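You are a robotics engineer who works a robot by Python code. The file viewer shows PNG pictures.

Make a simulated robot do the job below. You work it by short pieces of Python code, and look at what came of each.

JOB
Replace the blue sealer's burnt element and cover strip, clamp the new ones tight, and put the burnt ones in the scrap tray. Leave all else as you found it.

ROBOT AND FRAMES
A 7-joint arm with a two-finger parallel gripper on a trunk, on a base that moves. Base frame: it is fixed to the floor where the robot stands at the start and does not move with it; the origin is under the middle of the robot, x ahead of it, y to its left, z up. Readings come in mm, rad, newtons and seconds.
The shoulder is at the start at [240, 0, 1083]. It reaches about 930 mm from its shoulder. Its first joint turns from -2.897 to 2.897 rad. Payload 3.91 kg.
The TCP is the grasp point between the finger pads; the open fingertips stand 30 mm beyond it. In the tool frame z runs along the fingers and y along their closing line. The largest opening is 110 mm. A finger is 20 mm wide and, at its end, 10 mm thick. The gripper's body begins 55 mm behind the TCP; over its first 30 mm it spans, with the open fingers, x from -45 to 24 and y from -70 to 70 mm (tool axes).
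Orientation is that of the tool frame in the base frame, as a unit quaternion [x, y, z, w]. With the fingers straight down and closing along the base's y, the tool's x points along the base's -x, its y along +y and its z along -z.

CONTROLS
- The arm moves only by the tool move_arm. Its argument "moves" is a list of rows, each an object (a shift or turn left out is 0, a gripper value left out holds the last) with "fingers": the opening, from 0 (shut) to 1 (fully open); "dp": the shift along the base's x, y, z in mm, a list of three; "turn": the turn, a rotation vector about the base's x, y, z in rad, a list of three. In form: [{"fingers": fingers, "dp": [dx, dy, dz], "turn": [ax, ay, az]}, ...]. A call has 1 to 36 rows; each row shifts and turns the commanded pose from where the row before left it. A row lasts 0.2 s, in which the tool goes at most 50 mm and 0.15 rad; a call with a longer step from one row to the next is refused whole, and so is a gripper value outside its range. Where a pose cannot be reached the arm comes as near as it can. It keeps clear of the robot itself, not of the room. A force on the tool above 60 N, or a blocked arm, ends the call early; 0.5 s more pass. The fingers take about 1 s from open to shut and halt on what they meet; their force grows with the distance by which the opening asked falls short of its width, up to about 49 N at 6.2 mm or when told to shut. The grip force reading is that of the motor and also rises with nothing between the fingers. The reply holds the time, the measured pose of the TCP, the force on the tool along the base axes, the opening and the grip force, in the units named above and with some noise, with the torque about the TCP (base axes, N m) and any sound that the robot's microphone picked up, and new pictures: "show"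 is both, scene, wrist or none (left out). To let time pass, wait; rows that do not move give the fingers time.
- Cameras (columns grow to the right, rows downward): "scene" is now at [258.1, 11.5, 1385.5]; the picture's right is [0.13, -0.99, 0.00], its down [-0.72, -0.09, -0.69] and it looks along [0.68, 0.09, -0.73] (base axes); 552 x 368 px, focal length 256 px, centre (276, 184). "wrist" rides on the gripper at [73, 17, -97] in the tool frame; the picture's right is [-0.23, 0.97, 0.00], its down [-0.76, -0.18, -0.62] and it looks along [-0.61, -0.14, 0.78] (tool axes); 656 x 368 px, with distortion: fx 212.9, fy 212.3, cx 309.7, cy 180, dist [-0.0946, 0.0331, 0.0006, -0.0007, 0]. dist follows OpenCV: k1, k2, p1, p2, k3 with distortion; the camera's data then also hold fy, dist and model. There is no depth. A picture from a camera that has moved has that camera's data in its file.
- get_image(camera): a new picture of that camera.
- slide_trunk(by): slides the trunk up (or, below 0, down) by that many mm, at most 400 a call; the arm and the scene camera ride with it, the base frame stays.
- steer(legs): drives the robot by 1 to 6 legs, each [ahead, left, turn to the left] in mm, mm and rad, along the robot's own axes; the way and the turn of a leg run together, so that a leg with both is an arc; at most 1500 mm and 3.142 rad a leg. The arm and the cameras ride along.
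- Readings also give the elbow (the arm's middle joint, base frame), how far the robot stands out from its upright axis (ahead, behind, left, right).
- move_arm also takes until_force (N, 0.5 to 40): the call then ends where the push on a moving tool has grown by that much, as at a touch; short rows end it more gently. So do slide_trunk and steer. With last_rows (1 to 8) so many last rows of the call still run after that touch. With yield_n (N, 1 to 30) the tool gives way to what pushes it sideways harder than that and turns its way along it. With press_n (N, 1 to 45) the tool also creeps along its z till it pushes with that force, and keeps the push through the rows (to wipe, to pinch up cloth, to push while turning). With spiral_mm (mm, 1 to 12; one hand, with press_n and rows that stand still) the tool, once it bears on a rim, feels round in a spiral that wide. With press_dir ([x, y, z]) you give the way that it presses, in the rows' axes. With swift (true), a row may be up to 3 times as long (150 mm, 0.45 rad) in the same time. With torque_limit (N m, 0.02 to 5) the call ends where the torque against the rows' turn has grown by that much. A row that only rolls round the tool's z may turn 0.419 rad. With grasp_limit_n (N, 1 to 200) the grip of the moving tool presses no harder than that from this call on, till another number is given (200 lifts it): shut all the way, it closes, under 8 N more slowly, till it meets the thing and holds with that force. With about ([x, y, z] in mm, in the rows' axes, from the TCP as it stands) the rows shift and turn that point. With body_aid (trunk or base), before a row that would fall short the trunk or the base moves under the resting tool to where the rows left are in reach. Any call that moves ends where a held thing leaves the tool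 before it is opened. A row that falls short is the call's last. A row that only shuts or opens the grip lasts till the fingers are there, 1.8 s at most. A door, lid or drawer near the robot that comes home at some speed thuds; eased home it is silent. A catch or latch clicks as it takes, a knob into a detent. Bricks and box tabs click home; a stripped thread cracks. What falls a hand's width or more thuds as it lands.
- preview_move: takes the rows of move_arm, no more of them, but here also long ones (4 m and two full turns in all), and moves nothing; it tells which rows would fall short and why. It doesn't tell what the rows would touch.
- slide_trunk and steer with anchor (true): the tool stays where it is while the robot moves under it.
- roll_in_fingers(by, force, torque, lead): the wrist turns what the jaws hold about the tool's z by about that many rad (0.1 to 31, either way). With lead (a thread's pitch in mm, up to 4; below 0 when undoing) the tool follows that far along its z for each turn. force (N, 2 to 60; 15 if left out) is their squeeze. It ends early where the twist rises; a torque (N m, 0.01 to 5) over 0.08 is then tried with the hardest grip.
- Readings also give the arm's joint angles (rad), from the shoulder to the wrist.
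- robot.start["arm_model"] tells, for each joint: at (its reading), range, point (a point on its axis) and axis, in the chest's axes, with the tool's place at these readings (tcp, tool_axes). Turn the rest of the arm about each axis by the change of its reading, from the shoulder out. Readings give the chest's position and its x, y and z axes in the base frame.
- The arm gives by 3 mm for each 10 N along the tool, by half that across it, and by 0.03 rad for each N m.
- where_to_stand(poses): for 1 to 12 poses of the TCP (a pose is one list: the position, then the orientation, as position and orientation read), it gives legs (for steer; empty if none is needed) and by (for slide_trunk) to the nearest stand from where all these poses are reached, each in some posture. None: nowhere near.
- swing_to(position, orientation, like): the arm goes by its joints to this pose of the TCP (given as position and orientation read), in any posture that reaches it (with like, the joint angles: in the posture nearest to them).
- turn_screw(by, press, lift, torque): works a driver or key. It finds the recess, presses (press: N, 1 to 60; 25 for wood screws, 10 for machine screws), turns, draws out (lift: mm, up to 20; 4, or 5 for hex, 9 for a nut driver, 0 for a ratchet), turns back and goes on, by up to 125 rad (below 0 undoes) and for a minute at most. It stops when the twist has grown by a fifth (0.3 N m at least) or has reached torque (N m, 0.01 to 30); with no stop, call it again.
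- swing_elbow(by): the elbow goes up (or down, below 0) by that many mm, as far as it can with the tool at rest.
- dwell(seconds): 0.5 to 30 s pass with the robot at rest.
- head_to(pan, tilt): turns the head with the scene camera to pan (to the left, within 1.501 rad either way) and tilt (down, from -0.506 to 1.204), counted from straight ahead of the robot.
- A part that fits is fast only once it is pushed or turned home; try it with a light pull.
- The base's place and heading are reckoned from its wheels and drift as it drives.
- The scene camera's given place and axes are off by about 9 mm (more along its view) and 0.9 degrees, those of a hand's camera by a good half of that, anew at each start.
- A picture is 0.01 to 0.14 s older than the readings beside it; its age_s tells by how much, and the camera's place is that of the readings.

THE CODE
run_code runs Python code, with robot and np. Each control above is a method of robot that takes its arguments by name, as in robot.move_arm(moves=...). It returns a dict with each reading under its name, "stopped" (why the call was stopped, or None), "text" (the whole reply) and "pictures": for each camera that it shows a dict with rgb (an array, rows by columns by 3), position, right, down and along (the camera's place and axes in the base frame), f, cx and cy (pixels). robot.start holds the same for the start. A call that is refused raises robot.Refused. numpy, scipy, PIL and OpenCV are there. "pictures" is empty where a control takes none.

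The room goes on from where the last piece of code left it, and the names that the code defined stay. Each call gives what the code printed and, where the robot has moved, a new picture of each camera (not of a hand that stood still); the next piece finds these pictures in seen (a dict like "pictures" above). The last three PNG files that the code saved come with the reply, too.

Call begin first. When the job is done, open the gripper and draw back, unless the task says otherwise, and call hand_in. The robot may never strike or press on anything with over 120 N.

Request:
begin()

```text
The code runs in /workdir/runs/start0.
time: 0.0
position: [573.8, -251.2, 1098.8]
orientation: [0.0, 1.0, 0.0, 0.0]
contact_force: [0.3, 0.3, 0.2]
ft_torque: [0.0, 0.0, 0.04]
grip_width: 110.2
grasp_force: 0.1
joint angles: [-0.318, 1.735, 1.091, 1.918, 1.23, 1.953, 1.435]
elbow: [583.7, 78.9, 1159.3]
trunk travel left (down, up): [-598.0, 84.0]
robot x, y, heading: [-0.6, 1.3, 0.001]
stands out: [658.0, 340.0, 340.0, 340.0]
chest position: [140.6, 0.4, 1082.8]
chest axes: [[1.0, 0.0, 0.0], [0.0, 1.0, 0.0], [0.0, 0.0, 1.0]]
head pan, tilt: [0.129, 0.812]
at 0 s; pictures: scene, wrist
```

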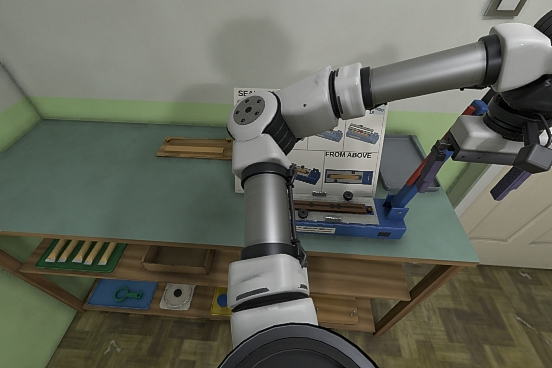

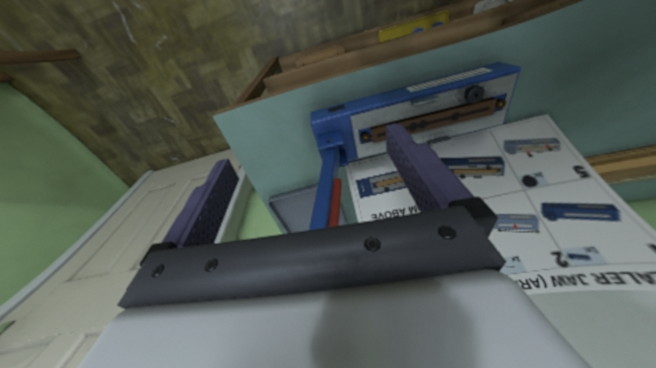

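```python
from PIL import Image
import cv2, json
s=robot.start
for k,v in s.items():
    if k!='pictures': print(k, v)
for c,p in s['pictures'].items():
    print(c,{k:v for k,v in p.items() if k!='rgb'})
def big(p,name,box=None,sc=3):
    a=p['rgb'] if isinstance(p,dict) else p
    im=Image.fromarray(np.asarray(a).astype(np.uint8))
    if box: im=im.crop(box)
    im=im.resize((int(im.width*sc),int(im.height*sc)),Image.LANCZOS); im.save(name)
big(s['pictures']['scene'],'a.png',(140,70,480,280),4)
big(s['pictures']['wrist'],'b.png',(280,30,656,310),4)
```

```text
stopped None
text time: 0.0
position: [573.8, -251.2, 1098.8]
orientation: [0.0, 1.0, 0.0, 0.0]
contact_force: [0.3, 0.3, 0.2]
ft_torque: [0.0, 0.0, 0.04]
grip_width: 110.2
grasp_force: 0.1
joint angles: [-0.318, 1.735, 1.091, 1.918, 1.23, 1.953, 1.435]
elbow: [583.7, 78.9, 1159.3]
trunk travel left (down, up): [-598.0, 84.0]
robot x, y, heading: [-0.6, 1.3, 0.001]
stands out: [658.0, 340.0, 340.0, 340.0]
chest position: [140.6, 0.4, 1082.8]
chest axes: [[1.0, 0.0, 0.0], [0.0, 1.0, 0.0], [0.0, 0.0, 1.0]]
head pan, tilt: [0.129, 0.812]
time 0.0
position [573.8, -251.2, 1098.8]
orientation [0.0, 1.0, 0.0, 0.0]
contact_force [0.3, 0.3, 0.2]
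ft_torque [0.0, 0.0, 0.04]
grip_width 110.2
grasp_force 0.1
joint angles [-0.318, 1.735, 1.091, 1.918, 1.23, 1.953, 1.435]
elbow [583.7, 78.9, 1159.3]
trunk travel left (down, up) [-598.0, 84.0]
robot x, y, heading [-0.6, 1.3, 0.001]
stands out [658.0, 340.0, 340.0, 340.0]
chest position [140.6, 0.4, 1082.8]
chest axes [[1.0, 0.0, 0.0], [0.0, 1.0, 0.0], [0.0, 0.0, 1.0]]
head pan, tilt [0.129, 0.812]
arm_model {'at': [-0.31817, 1.73503, 1.09066, 1.91847, 1.23116, 1.95267, 1.43484], 'range': [[-2.86234, 2.86234], [-1.15192, 2.16421], [-2.56563, 2.56563], [0.03491, 2.56563], [-2.86234, 2.86234], [-2.00713, 2.00713], [-3.00197, 3.00197]], 'point': [[100.0, 0.0, 100.0], [100.0, 0.0, 0.0], [201.2, 33.3, 17.7], [444.6, 80.6, 75.0], [463.6, -25.5, 128.8], [432.8, -250.6, 220.0], [432.8, -250.6, 150.0]], 'axis': [[0.0, 0.0, -1.0], [0.3129, -0.9498, 0.0], [0.937, 0.3087, 0.1636], [0.2823, -0.3933, -0.875], [-0.1258, -0.9194, 0.3726], [0.9908, -0.1357, -0.0001], [-0.0001, 0.0, -1.0]], 'slides': [False, False, False, False, False, False, False], 'tcp': [432.8, -250.6, 15.0], 'tool_axes': [[-1.0, 0.0002, 0.0001], [0.0002, 1.0, 0.0], [-0.0001, 0.0, -1.0]]}
scene {'position': array([ 258.1,   11.5, 1385.5]), 'right': array([ 0.1291, -0.9916,  0.    ]), 'down': array([-0.7199, -0.0937, -0.6878]), 'along': array([ 0.682 ,  0.0888, -0.7259]), 'f': 255.5, 'cx': 276.0, 'cy': 184.0, 'age_s': 0.024}
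wrist {'position': array([ 500. , -233.4, 1195.3]), 'right': array([ 2.273e-01,  9.738e-01, -7.000e-04]), 'down': array([ 0.7615, -0.1773,  0.6234]), 'along': array([ 0.607 , -0.1422, -0.7819]), 'f': 212.9, 'cx': 309.7, 'cy': 180.0, 'fy': 212.3, 'dist': array([-0.0946,  0.0331,  0.0006, -0.0007,  0.    ]), 'model': 'radial', 'age_s': 0.045}
at 0 s; pictures: a.png, b.png
```

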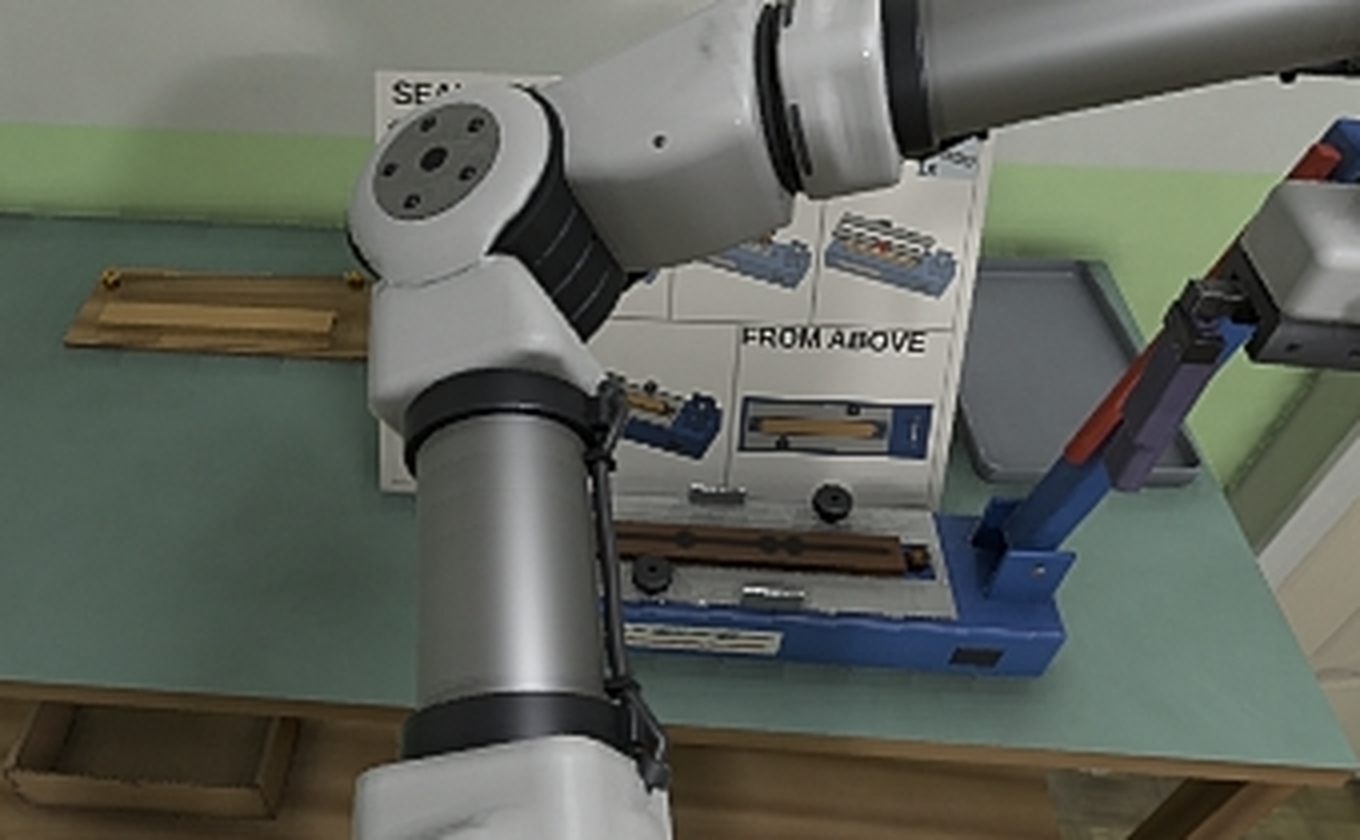

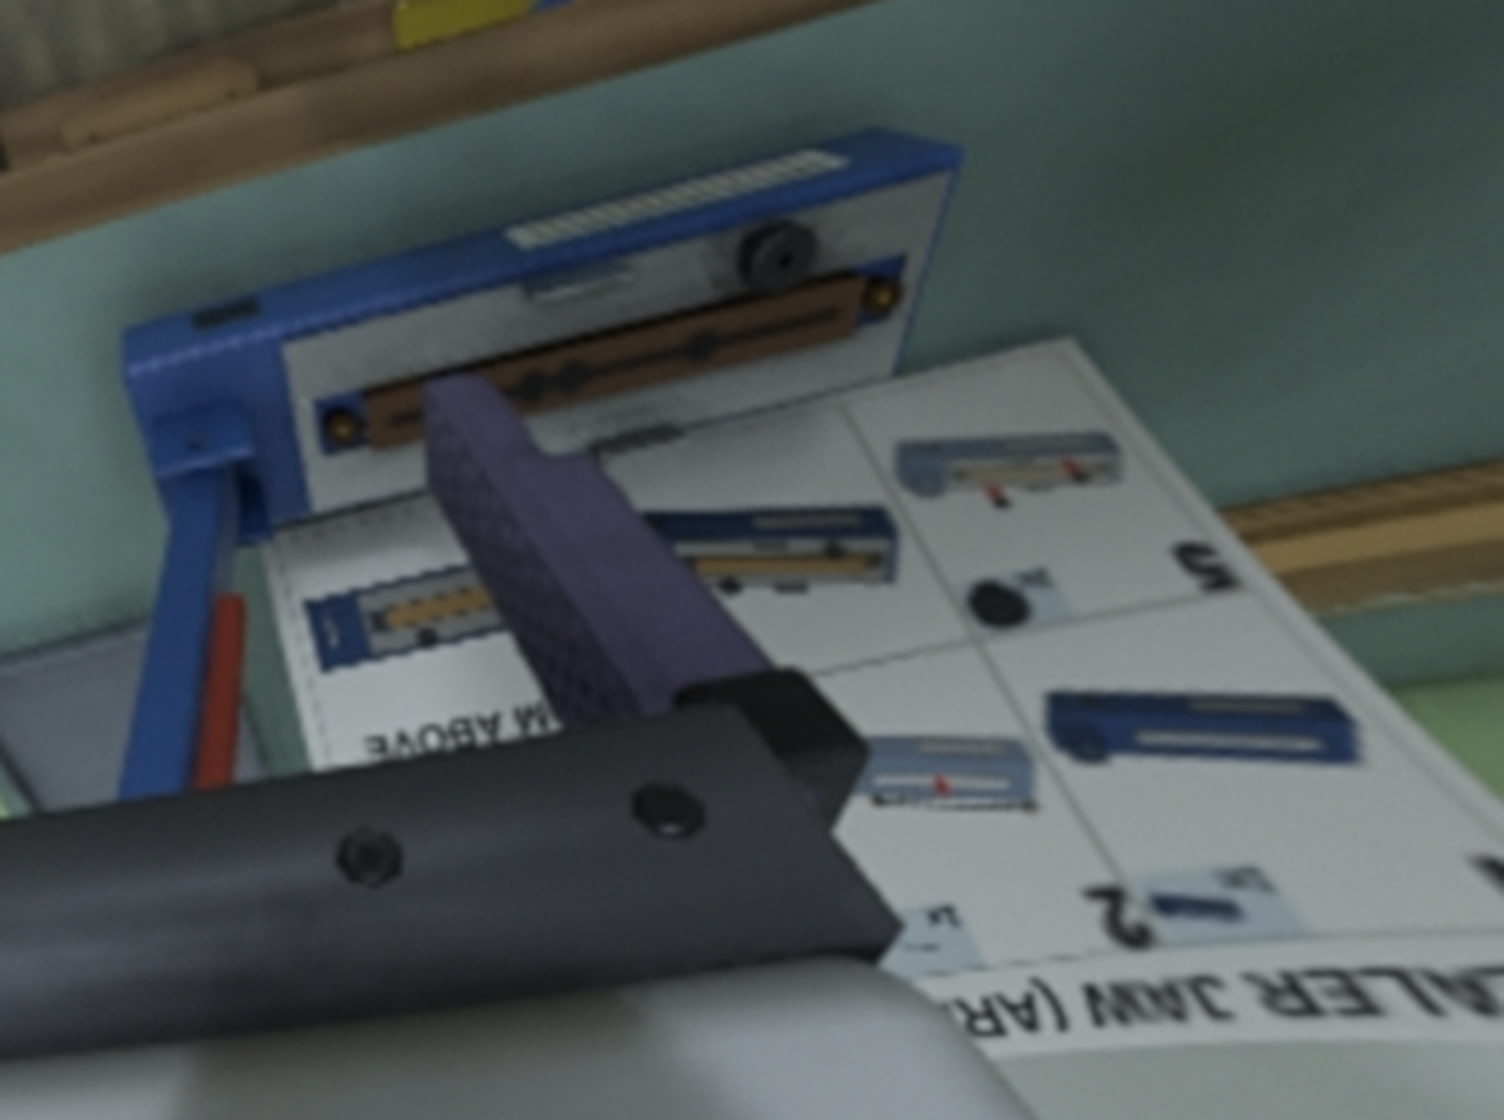

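```python
from scipy.spatial.transform import Rotation as Rot
np.set_printoptions(precision=2,suppress=True)
def ray(p,u,v):
    if 'dist' in p:
        K=np.array([[p['f'],0,p['cx']],[0,p['fy'],p['cy']],[0,0,1.]])
        x,y=cv2.undistortPointsIter(np.array([[[u,v]]],float),K,np.array(p['dist'],float),None,None,(3,100,1e-9))[0,0]
    else:
        x=(u-p['cx'])/p['f']; y=(v-p['cy'])/p['f']
    d=x*np.array(p['right'])+y*np.array(p['down'])+np.array(p['along'])
    return np.array(p['position'],float), d/np.linalg.norm(d)
def onz(p,u,v,z):
    o,d=ray(p,u,v); return o+d*(z-o[2])/d[2]
def proj(p,X):
    X=np.atleast_2d(np.array(X,float))-np.array(p['position'])
    c=np.stack([X@p['right'],X@p['down'],X@p['along']],1)
    x=c[:,0]/c[:,2]; y=c[:,1]/c[:,2]
    if 'dist' in p:
        k1,k2,p1,p2,k3=p['dist']; r2=x*x+y*y; g=1+k1*r2+k2*r2*r2+k3*r2**3
        x,y=x*g+2*p1*x*y+p2*(r2+2*x*x), y*g+p1*(r2+2*y*y)+2*p2*x*y
        return np.stack([x*p['f']+p['cx'],y*p['fy']+p['cy']],1)
    return np.stack([x*p['f']+p['cx'],y*p['f']+p['cy']],1)
def tri(obs):
    A=np.zeros((3,3));b=np.zeros(3);R=[]
    for p,u,v in obs:
        o,d=ray(p,u,v);M=np.eye(3)-np.outer(d,d);A+=M;b+=M@o;R.append((o,M))
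    X=np.linalg.solve(A,b)
    return X,[round(float(np.linalg.norm(M@(X-o))),1) for o,M in R]
S0=s['pictures']['scene'];W0=s['pictures']['wrist']
def sa(x,y): return (S0,140+x/4,70+y/4)
def wb(x,y): return (W0,280+x/4,30+y/4)
print('nut',tri([sa(653,570),wb(785,258)]))
print('post R',tri([sa(918,556),wb(342,425)]))
print('plate corner near R',tri([sa(957,617),wb(284,345)]))
print('table corner',tri([(S0,479,262),(W0,214,115)]))
print('pivot',tri([sa(1040,570),wb(196,441)]))
X,_=tri([(S0,479,262),(W0,214,115)]); zt=X[2]
for n,(u,v) in dict(boardL=(157,156),tray=(412,160),cardBL=(235,192),cardBR=(375,197),tableL=(0,232),wall=(200,125)).items(): print(n,onz(S0,u,v,zt))
```

```text
nut (array([644.52,  -6.58, 877.82]), [2.4, 2.4])
post R (array([ 688.99, -176.05,  862.24]), [3.1, 3.1])
plate corner near R (array([ 648.52, -196.2 ,  857.22]), [2.5, 2.5])
table corner (array([ 606.38, -442.99,  806.03]), [3.9, 3.9])
pivot (array([ 668.27, -239.3 ,  887.01]), [2.2, 2.2])
boardL [882.32 511.14 806.03]
tray [ 975.19 -365.49  806.03]
cardBL [753.3  201.43 806.03]
cardBR [ 787.69 -217.11  806.03]
tableL [534.11 785.62 806.03]
wall [1085.64  425.76  806.03]
at 0 s; pictures: none, as the robot has not moved
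```

```python
last=dict(robot.start)
def rd(r,full=False):
    global last
    last=r
    if full: print(r['text'])
    else:
        print('t',r.get('time'),'pos',r['position'],'q',np.round(r['orientation'],3).tolist(),'F',r['contact_force'],'T',r['ft_torque'],'w',r['grip_width'],'gf',r['grasp_force'],'stop',r['stopped'])
        known=('time','position','orientation','contact_force','ft_torque','grip_width','grasp_force','joint angles','elbow','trunk travel','robot x','stands out','chest','head pan')
        for l in r['text'].split('\n'):
            if not l.startswith(known): print('   >',l)
    return r
print(robot.preview_move(moves=[{'dp':[-130,0,0]},{'dp':[0,-250,0]}])['text'])
r=rd(robot.move_arm(moves=[{'dp':[-40,0,0]}]*3+[{'dp':[0,-45,0]}]*5),True)
```

```text
every row is in reach
time: 2.1
position: [454.9, -474.4, 1097.4]
orientation: [0.0, 1.0, 0.001, 0.0]
contact_force: [0.0, -0.6, 1.1]
ft_torque: [-0.01, 0.0, 0.01]
grip_width: 110.2
grasp_force: 0.1
joint angles: [0.311, 1.963, 1.393, 1.539, 1.175, 1.751, 1.22]
elbow: [544.2, -136.6, 1226.9]
joints allow a turn about the tool's z of: [1.745, -4.189]
trunk travel left (down, up): [-598.0, 84.0]
robot x, y, heading: [-0.6, 1.3, 0.001]
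stands out: [615.0, 340.0, 340.0, 545.0]
chest position: [139.4, -0.5, 1083.6]
chest axes: [[1.0, 0.0001, -0.0001], [-0.0001, 1.0, -0.0003], [0.0001, 0.0003, 1.0]]
head pan, tilt: [0.129, 0.812]
at 2 s; pictures: scene, wrist
```

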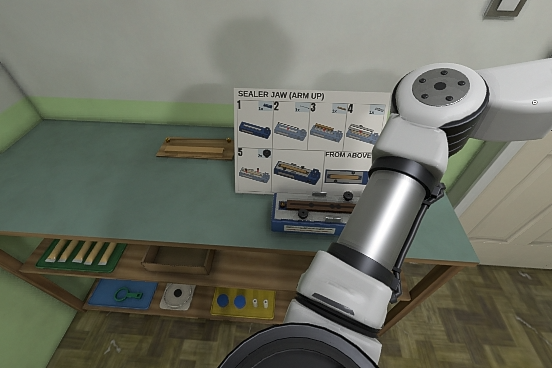

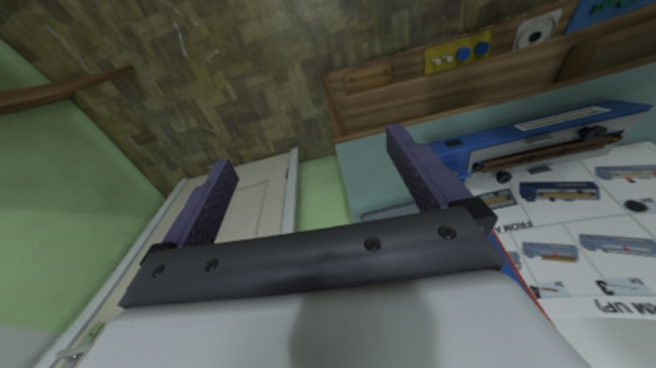

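```python
r=robot.get_image(camera='scene'); print(r.keys())
def avg(cam,n=5):
    ps=[robot.get_image(camera=cam)['pictures'][cam] for i in range(n)]
    p=dict(ps[-1]); p['rgb']=np.mean([q['rgb'].astype(float) for q in ps],0).round().astype(np.uint8)
    for k in ('position','right','down','along'): p[k]=np.mean([q[k] for q in ps],0)
    return p
S1=avg('scene')
big(S1,'a.png',(228,82,398,242),8)
big(S1,'b.png',(145,120,245,170),12)
big(S1,'c.png',(20,220,320,330),5)
```

```text
dict_keys(['stopped', 'text', 'taken', 'pictures'])
at 2 s; pictures: a.png, b.png, c.png
```

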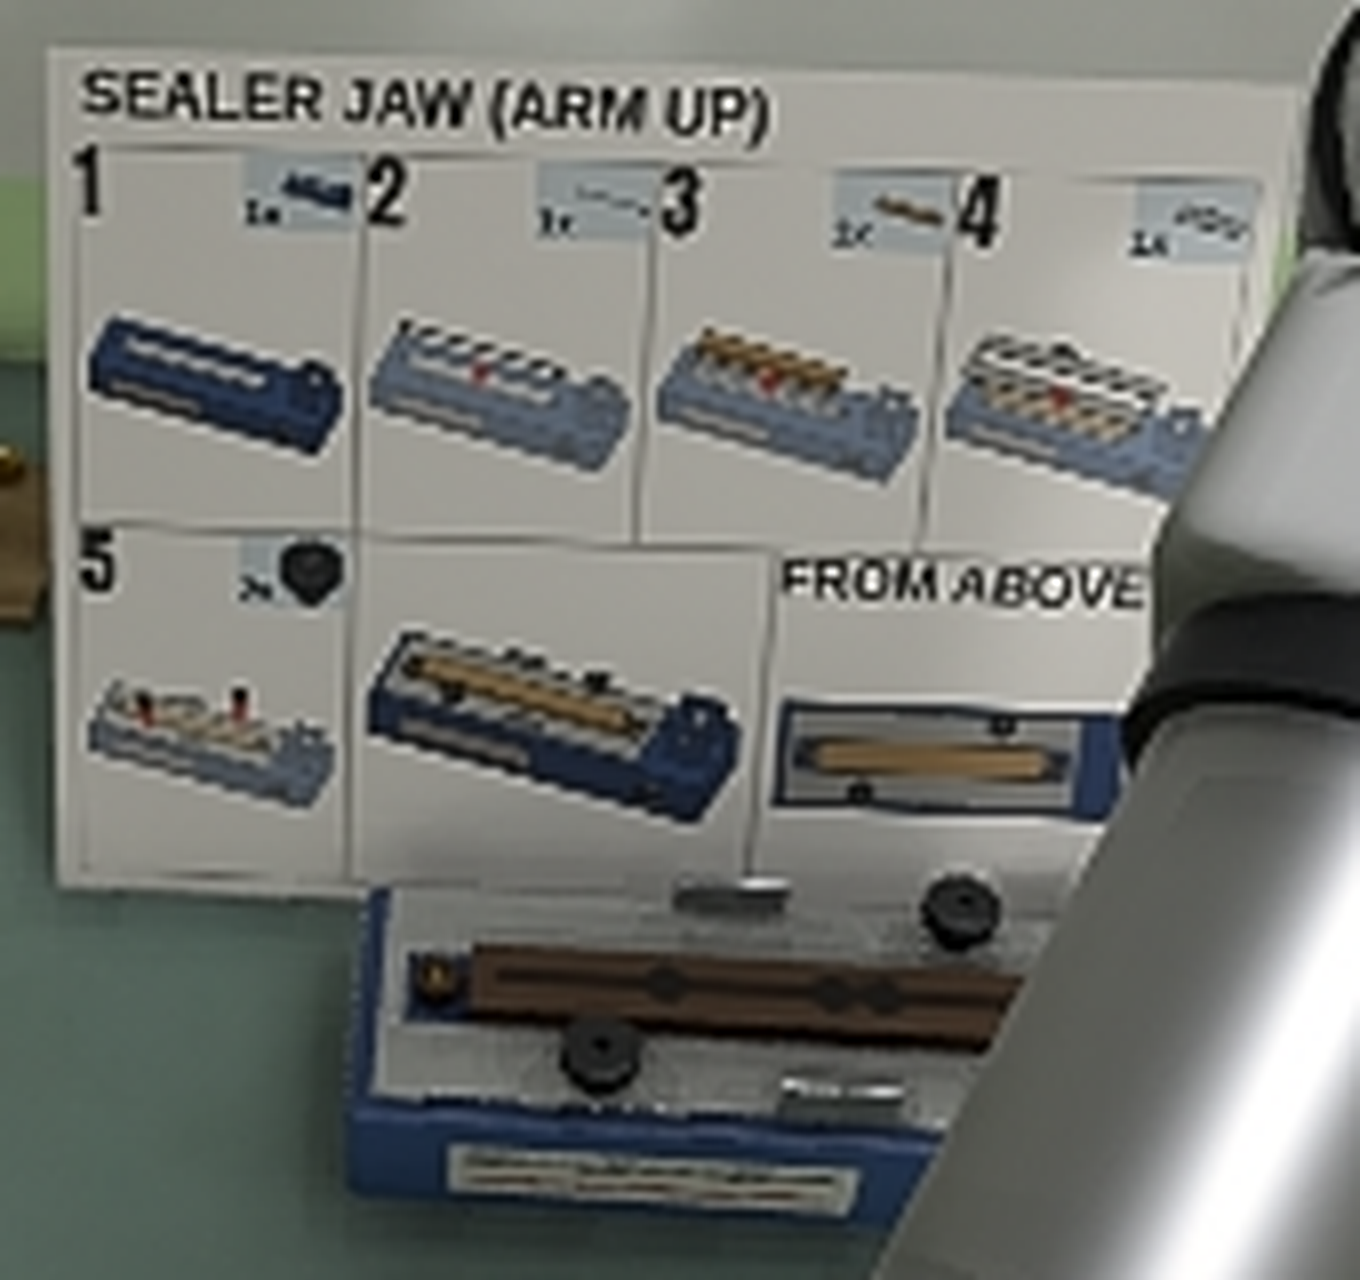

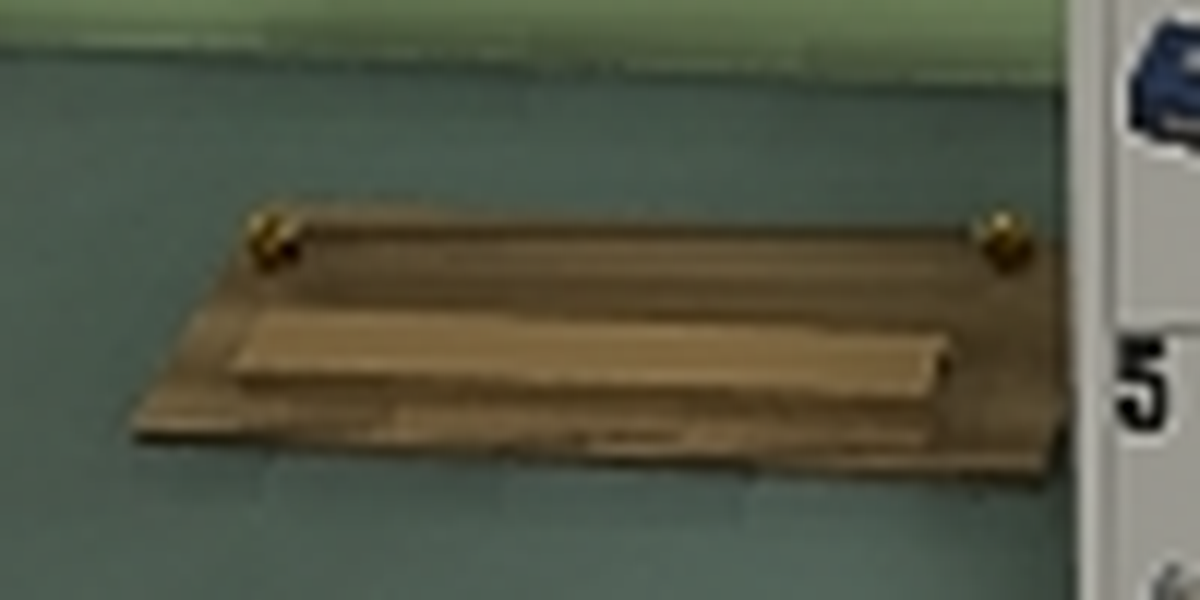

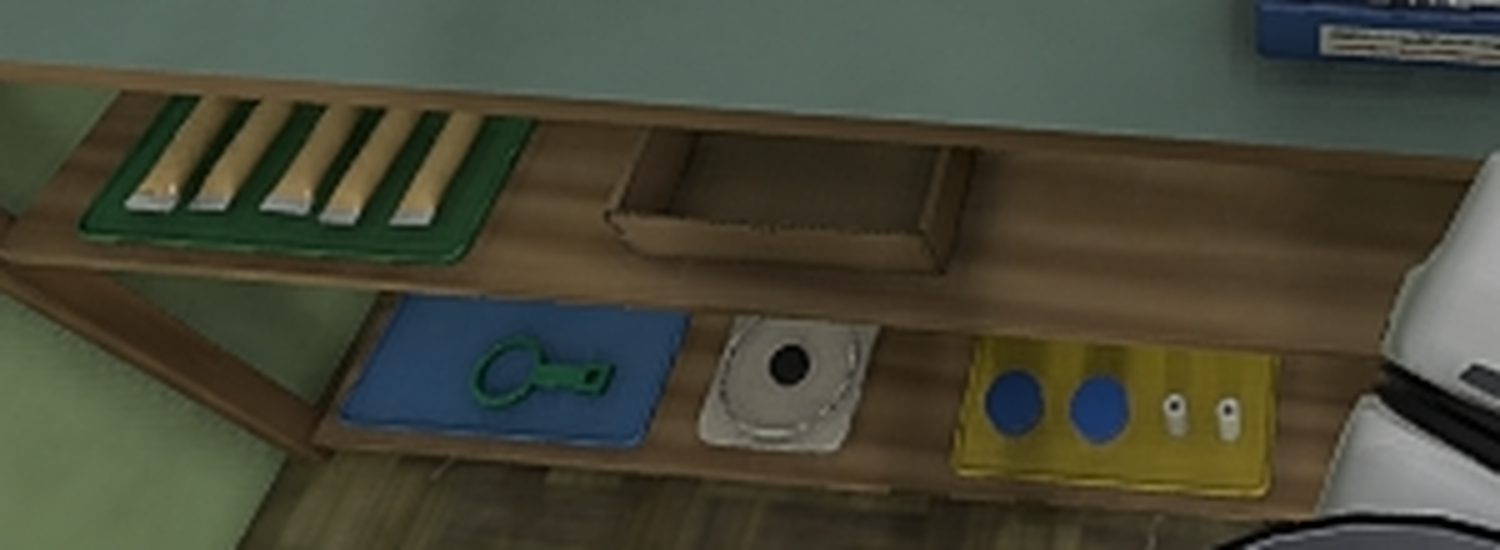

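```python
R0=Rot.from_quat([0,1,0,0])
def Rz(a): return Rot.from_rotvec([0,0,a])
def Ry(a): return Rot.from_rotvec([0,a,0])
def Rx(a): return Rot.from_rotvec([a,0,0])
cmd={'p':np.array([573.8-120,-251.2-225,1098.8]),'R':R0}
def sync():
    cmd['p']=np.array(last['position'],float); cmd['R']=Rot.from_quat(last['orientation'])
def rows_to(p=None,R=None,step=40,astep=0.12,fingers=None,frm=None):
    p0,Ra=(cmd['p'],cmd['R']) if frm is None else frm
    p=p0 if p is None else np.array(p,float); R=Ra if R is None else R
    dp=p-p0; rv=(R*Ra.inv()).as_rotvec()
    n=int(max(1,np.ceil(np.linalg.norm(dp)/step),np.ceil(np.linalg.norm(rv)/astep)))
    rows=[{'dp':(dp/n).tolist(),'turn':(rv/n).tolist()} for i in range(n)]
    if fingers is not None:
        for x in rows: x['fingers']=fingers
    return rows,p,R
def go(p=None,R=None,step=40,astep=0.12,fingers=None,quiet=False,**kw):
    global last
    rows,p,R=rows_to(p,R,step,astep,fingers)
    for i in range(0,len(rows),36):
        r=robot.move_arm(moves=rows[i:i+36],**kw)
        last=r
        if r['stopped']: break
    if not quiet or r['stopped']: rd(r)
    if r['stopped']: sync()
    else: cmd['p']=p; cmd['R']=R
    return r
go([455,-80,1090]); go([590,-80,1020])
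print(last['joint angles'],last['elbow'])
W1=avg('wrist',3); big(W1,'a.png',None,2.4)
```

```text
t 4.6 pos [454.4, -79.4, 1089.2] q [0.001, 1.0, -0.001, 0.0] F [0.3, -0.9, 0.6] T [0.03, -0.02, -0.04] w 110.2 gf 0.0 stop None
   > joints allow a turn about the tool's z of: [1.571, -1.047]
t 5.9 pos [588.9, -79.3, 1019.0] q [-0.001, 1.0, -0.001, -0.002] F [-0.3, -0.1, -0.5] T [0.02, 0.0, -0.01] w 110.2 gf 0.1 stop None
   > joints allow a turn about the tool's z of: [1.222, -4.887]
[-0.929, 1.784, 1.253, 2.213, 1.204, 1.689, 1.801] [475.9, 259.8, 1168.3]
at 6 s; pictures: scene, wrist, a.png
```

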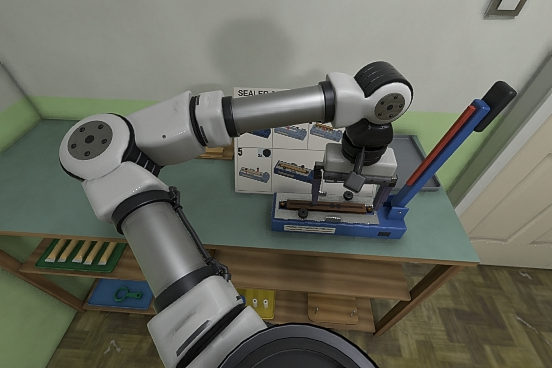

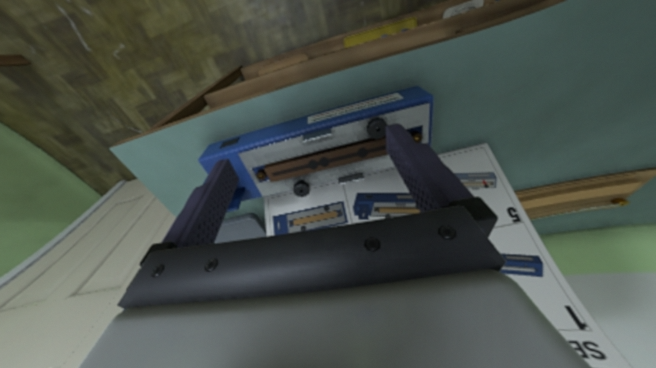

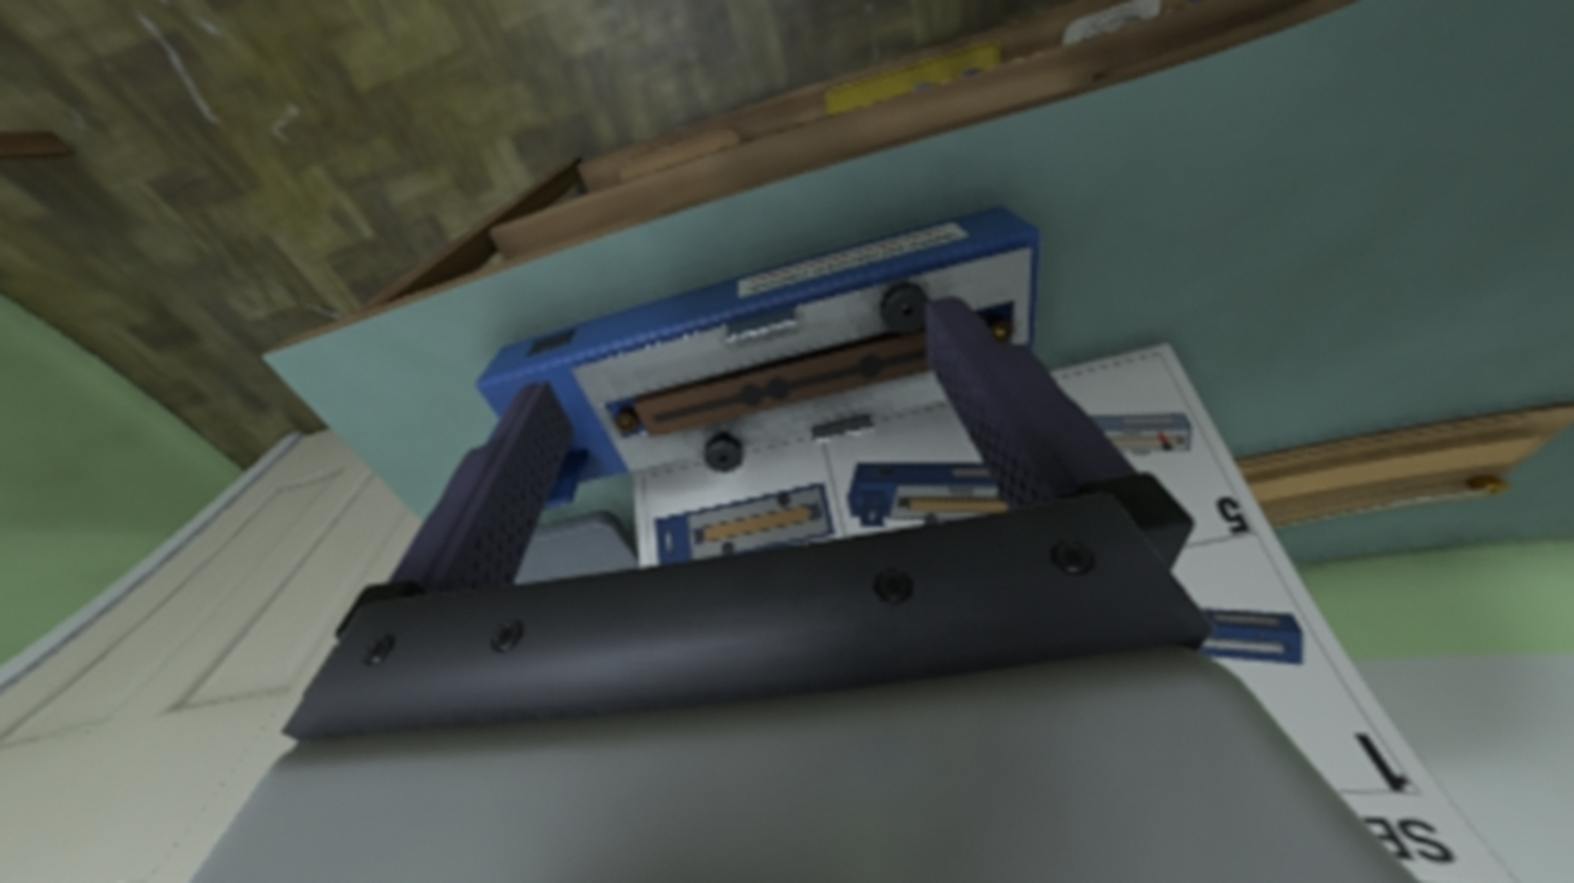

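```python
Rt=Ry(-0.75)*R0
rows,_,_=rows_to([570,-35,880],Rt)
print(robot.preview_move(moves=rows)['text'])
```

```text
would fall short: row 4, 5, 6, 7 (row 4: joint 4 at its end (1 is at the shoulder); short by 8.0 mm and 0.035 rad; the last pose is in reach with the trunk moved by -250.0 mm; with body_aid the robot looks for a place from which the rows are in reach)
at 6 s; pictures: scene, wrist
```

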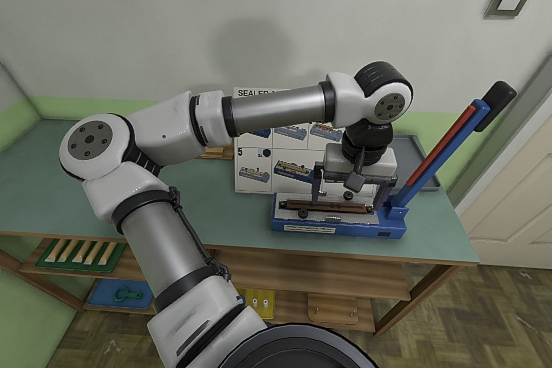

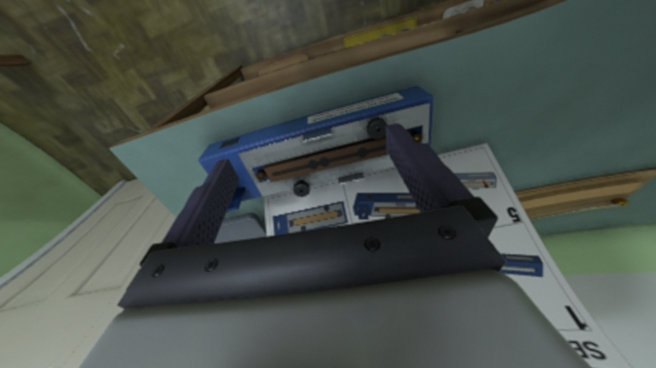

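```python
for a,p in ((0.45,[590,-35,870]),(0.35,[585,-35,865]),(0.25,[585,-35,860])):
    rows,_,_=rows_to(p,Ry(-a)*R0)
    t=robot.preview_move(moves=rows)['text']; print(a,t)
    if 'every row' in t:
        go([p[0],p[1],930],Ry(-a)*R0); go(p,until_force=5); break
W2=avg('wrist',4)
im=Image.fromarray(W2['rgb']).rotate(180); big(np.array(im),'a.png',(150,100,550,368),4)
```

```text
0.45 would fall short: row 4 (row 4: joint 4 at its end (1 is at the shoulder); short by 18.0 mm and 0.052 rad; the last pose is in reach with the trunk moved by 50.0 mm; with body_aid the robot looks for a place from which the rows are in reach)
0.35 every row is in reach
t 6.9 pos [584.4, -35.6, 929.6] q [0.0, 0.985, 0.0, 0.175] F [-0.1, 1.3, 0.2] T [-0.01, 0.02, 0.01] w 110.2 gf 0.1 stop None
   > joints allow a turn about the tool's z of: [1.222, -4.887]
t 9.8 pos [584.6, -35.6, 864.1] q [0.0, 0.985, 0.001, 0.174] F [-0.7, 0.1, 0.0] T [-0.02, 0.0, 0.01] w 110.2 gf 0.1 stop None
   > joints allow a turn about the tool's z of: [1.396, -5.061]
at 10 s; pictures: scene, wrist, a.png
```

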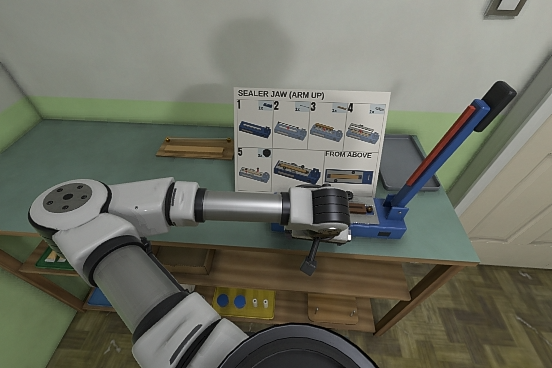

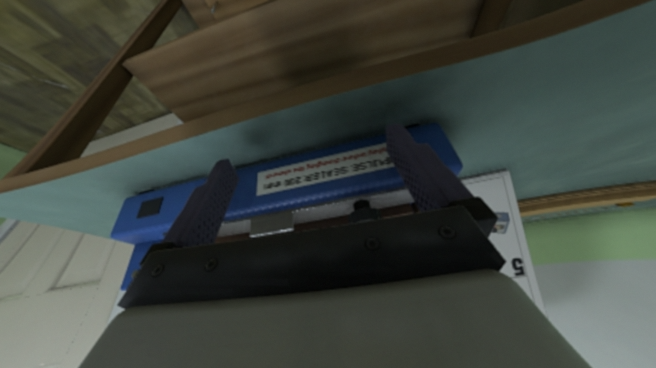

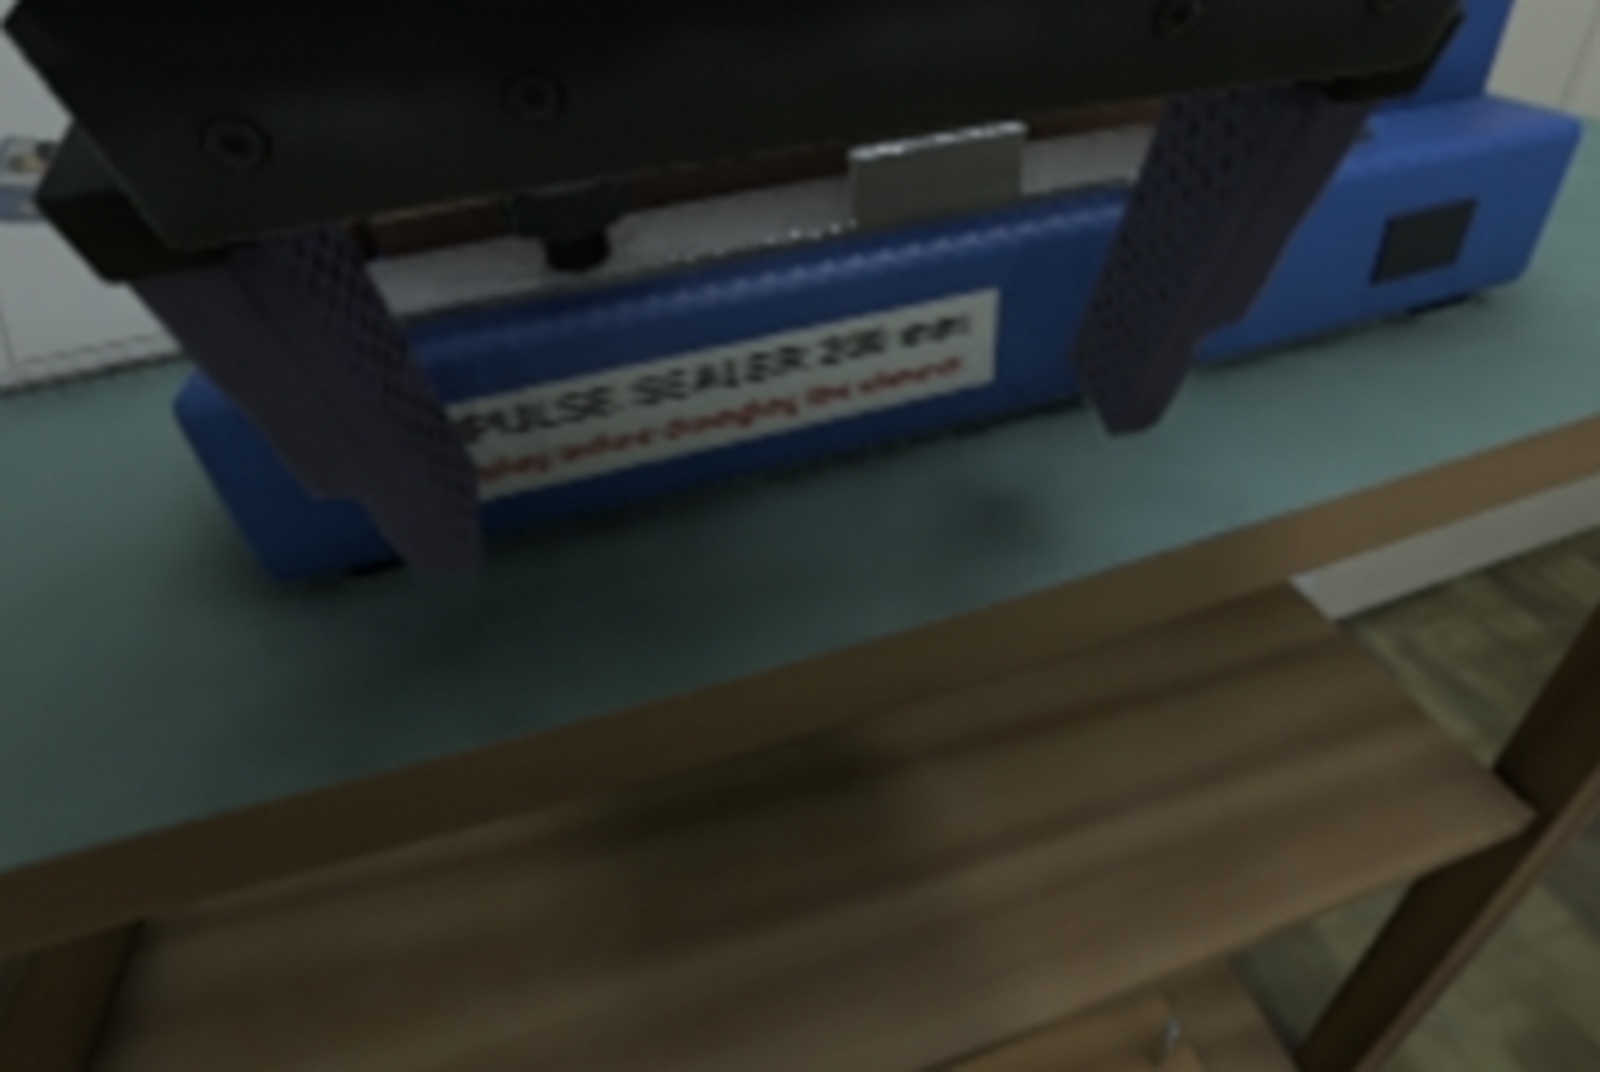

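```python
print(last['elbow'])
S2=avg('scene',5)
go([585,-35,950],quiet=True); go([600,-35,960],R0,quiet=True)
go([665,-30,945],quiet=True); print(last['elbow'])
W3=avg('wrist',4)
def up(p,name,box=(130,130,530,368),sc=4):
    big(np.ascontiguousarray(p['rgb'][::-1,::-1]),name,box,sc)
up(W3,'a.png')
go([675,-120,945],quiet=True)
W4=avg('wrist',4); up(W4,'b.png')
big(S2,'c.png',(300,70,530,250),6)
```

```text
[422.5, 313.6, 1094.2]
[471.6, 274.7, 1132.8]
at 14 s; pictures: scene, wrist, a.png, b.png, c.png
```

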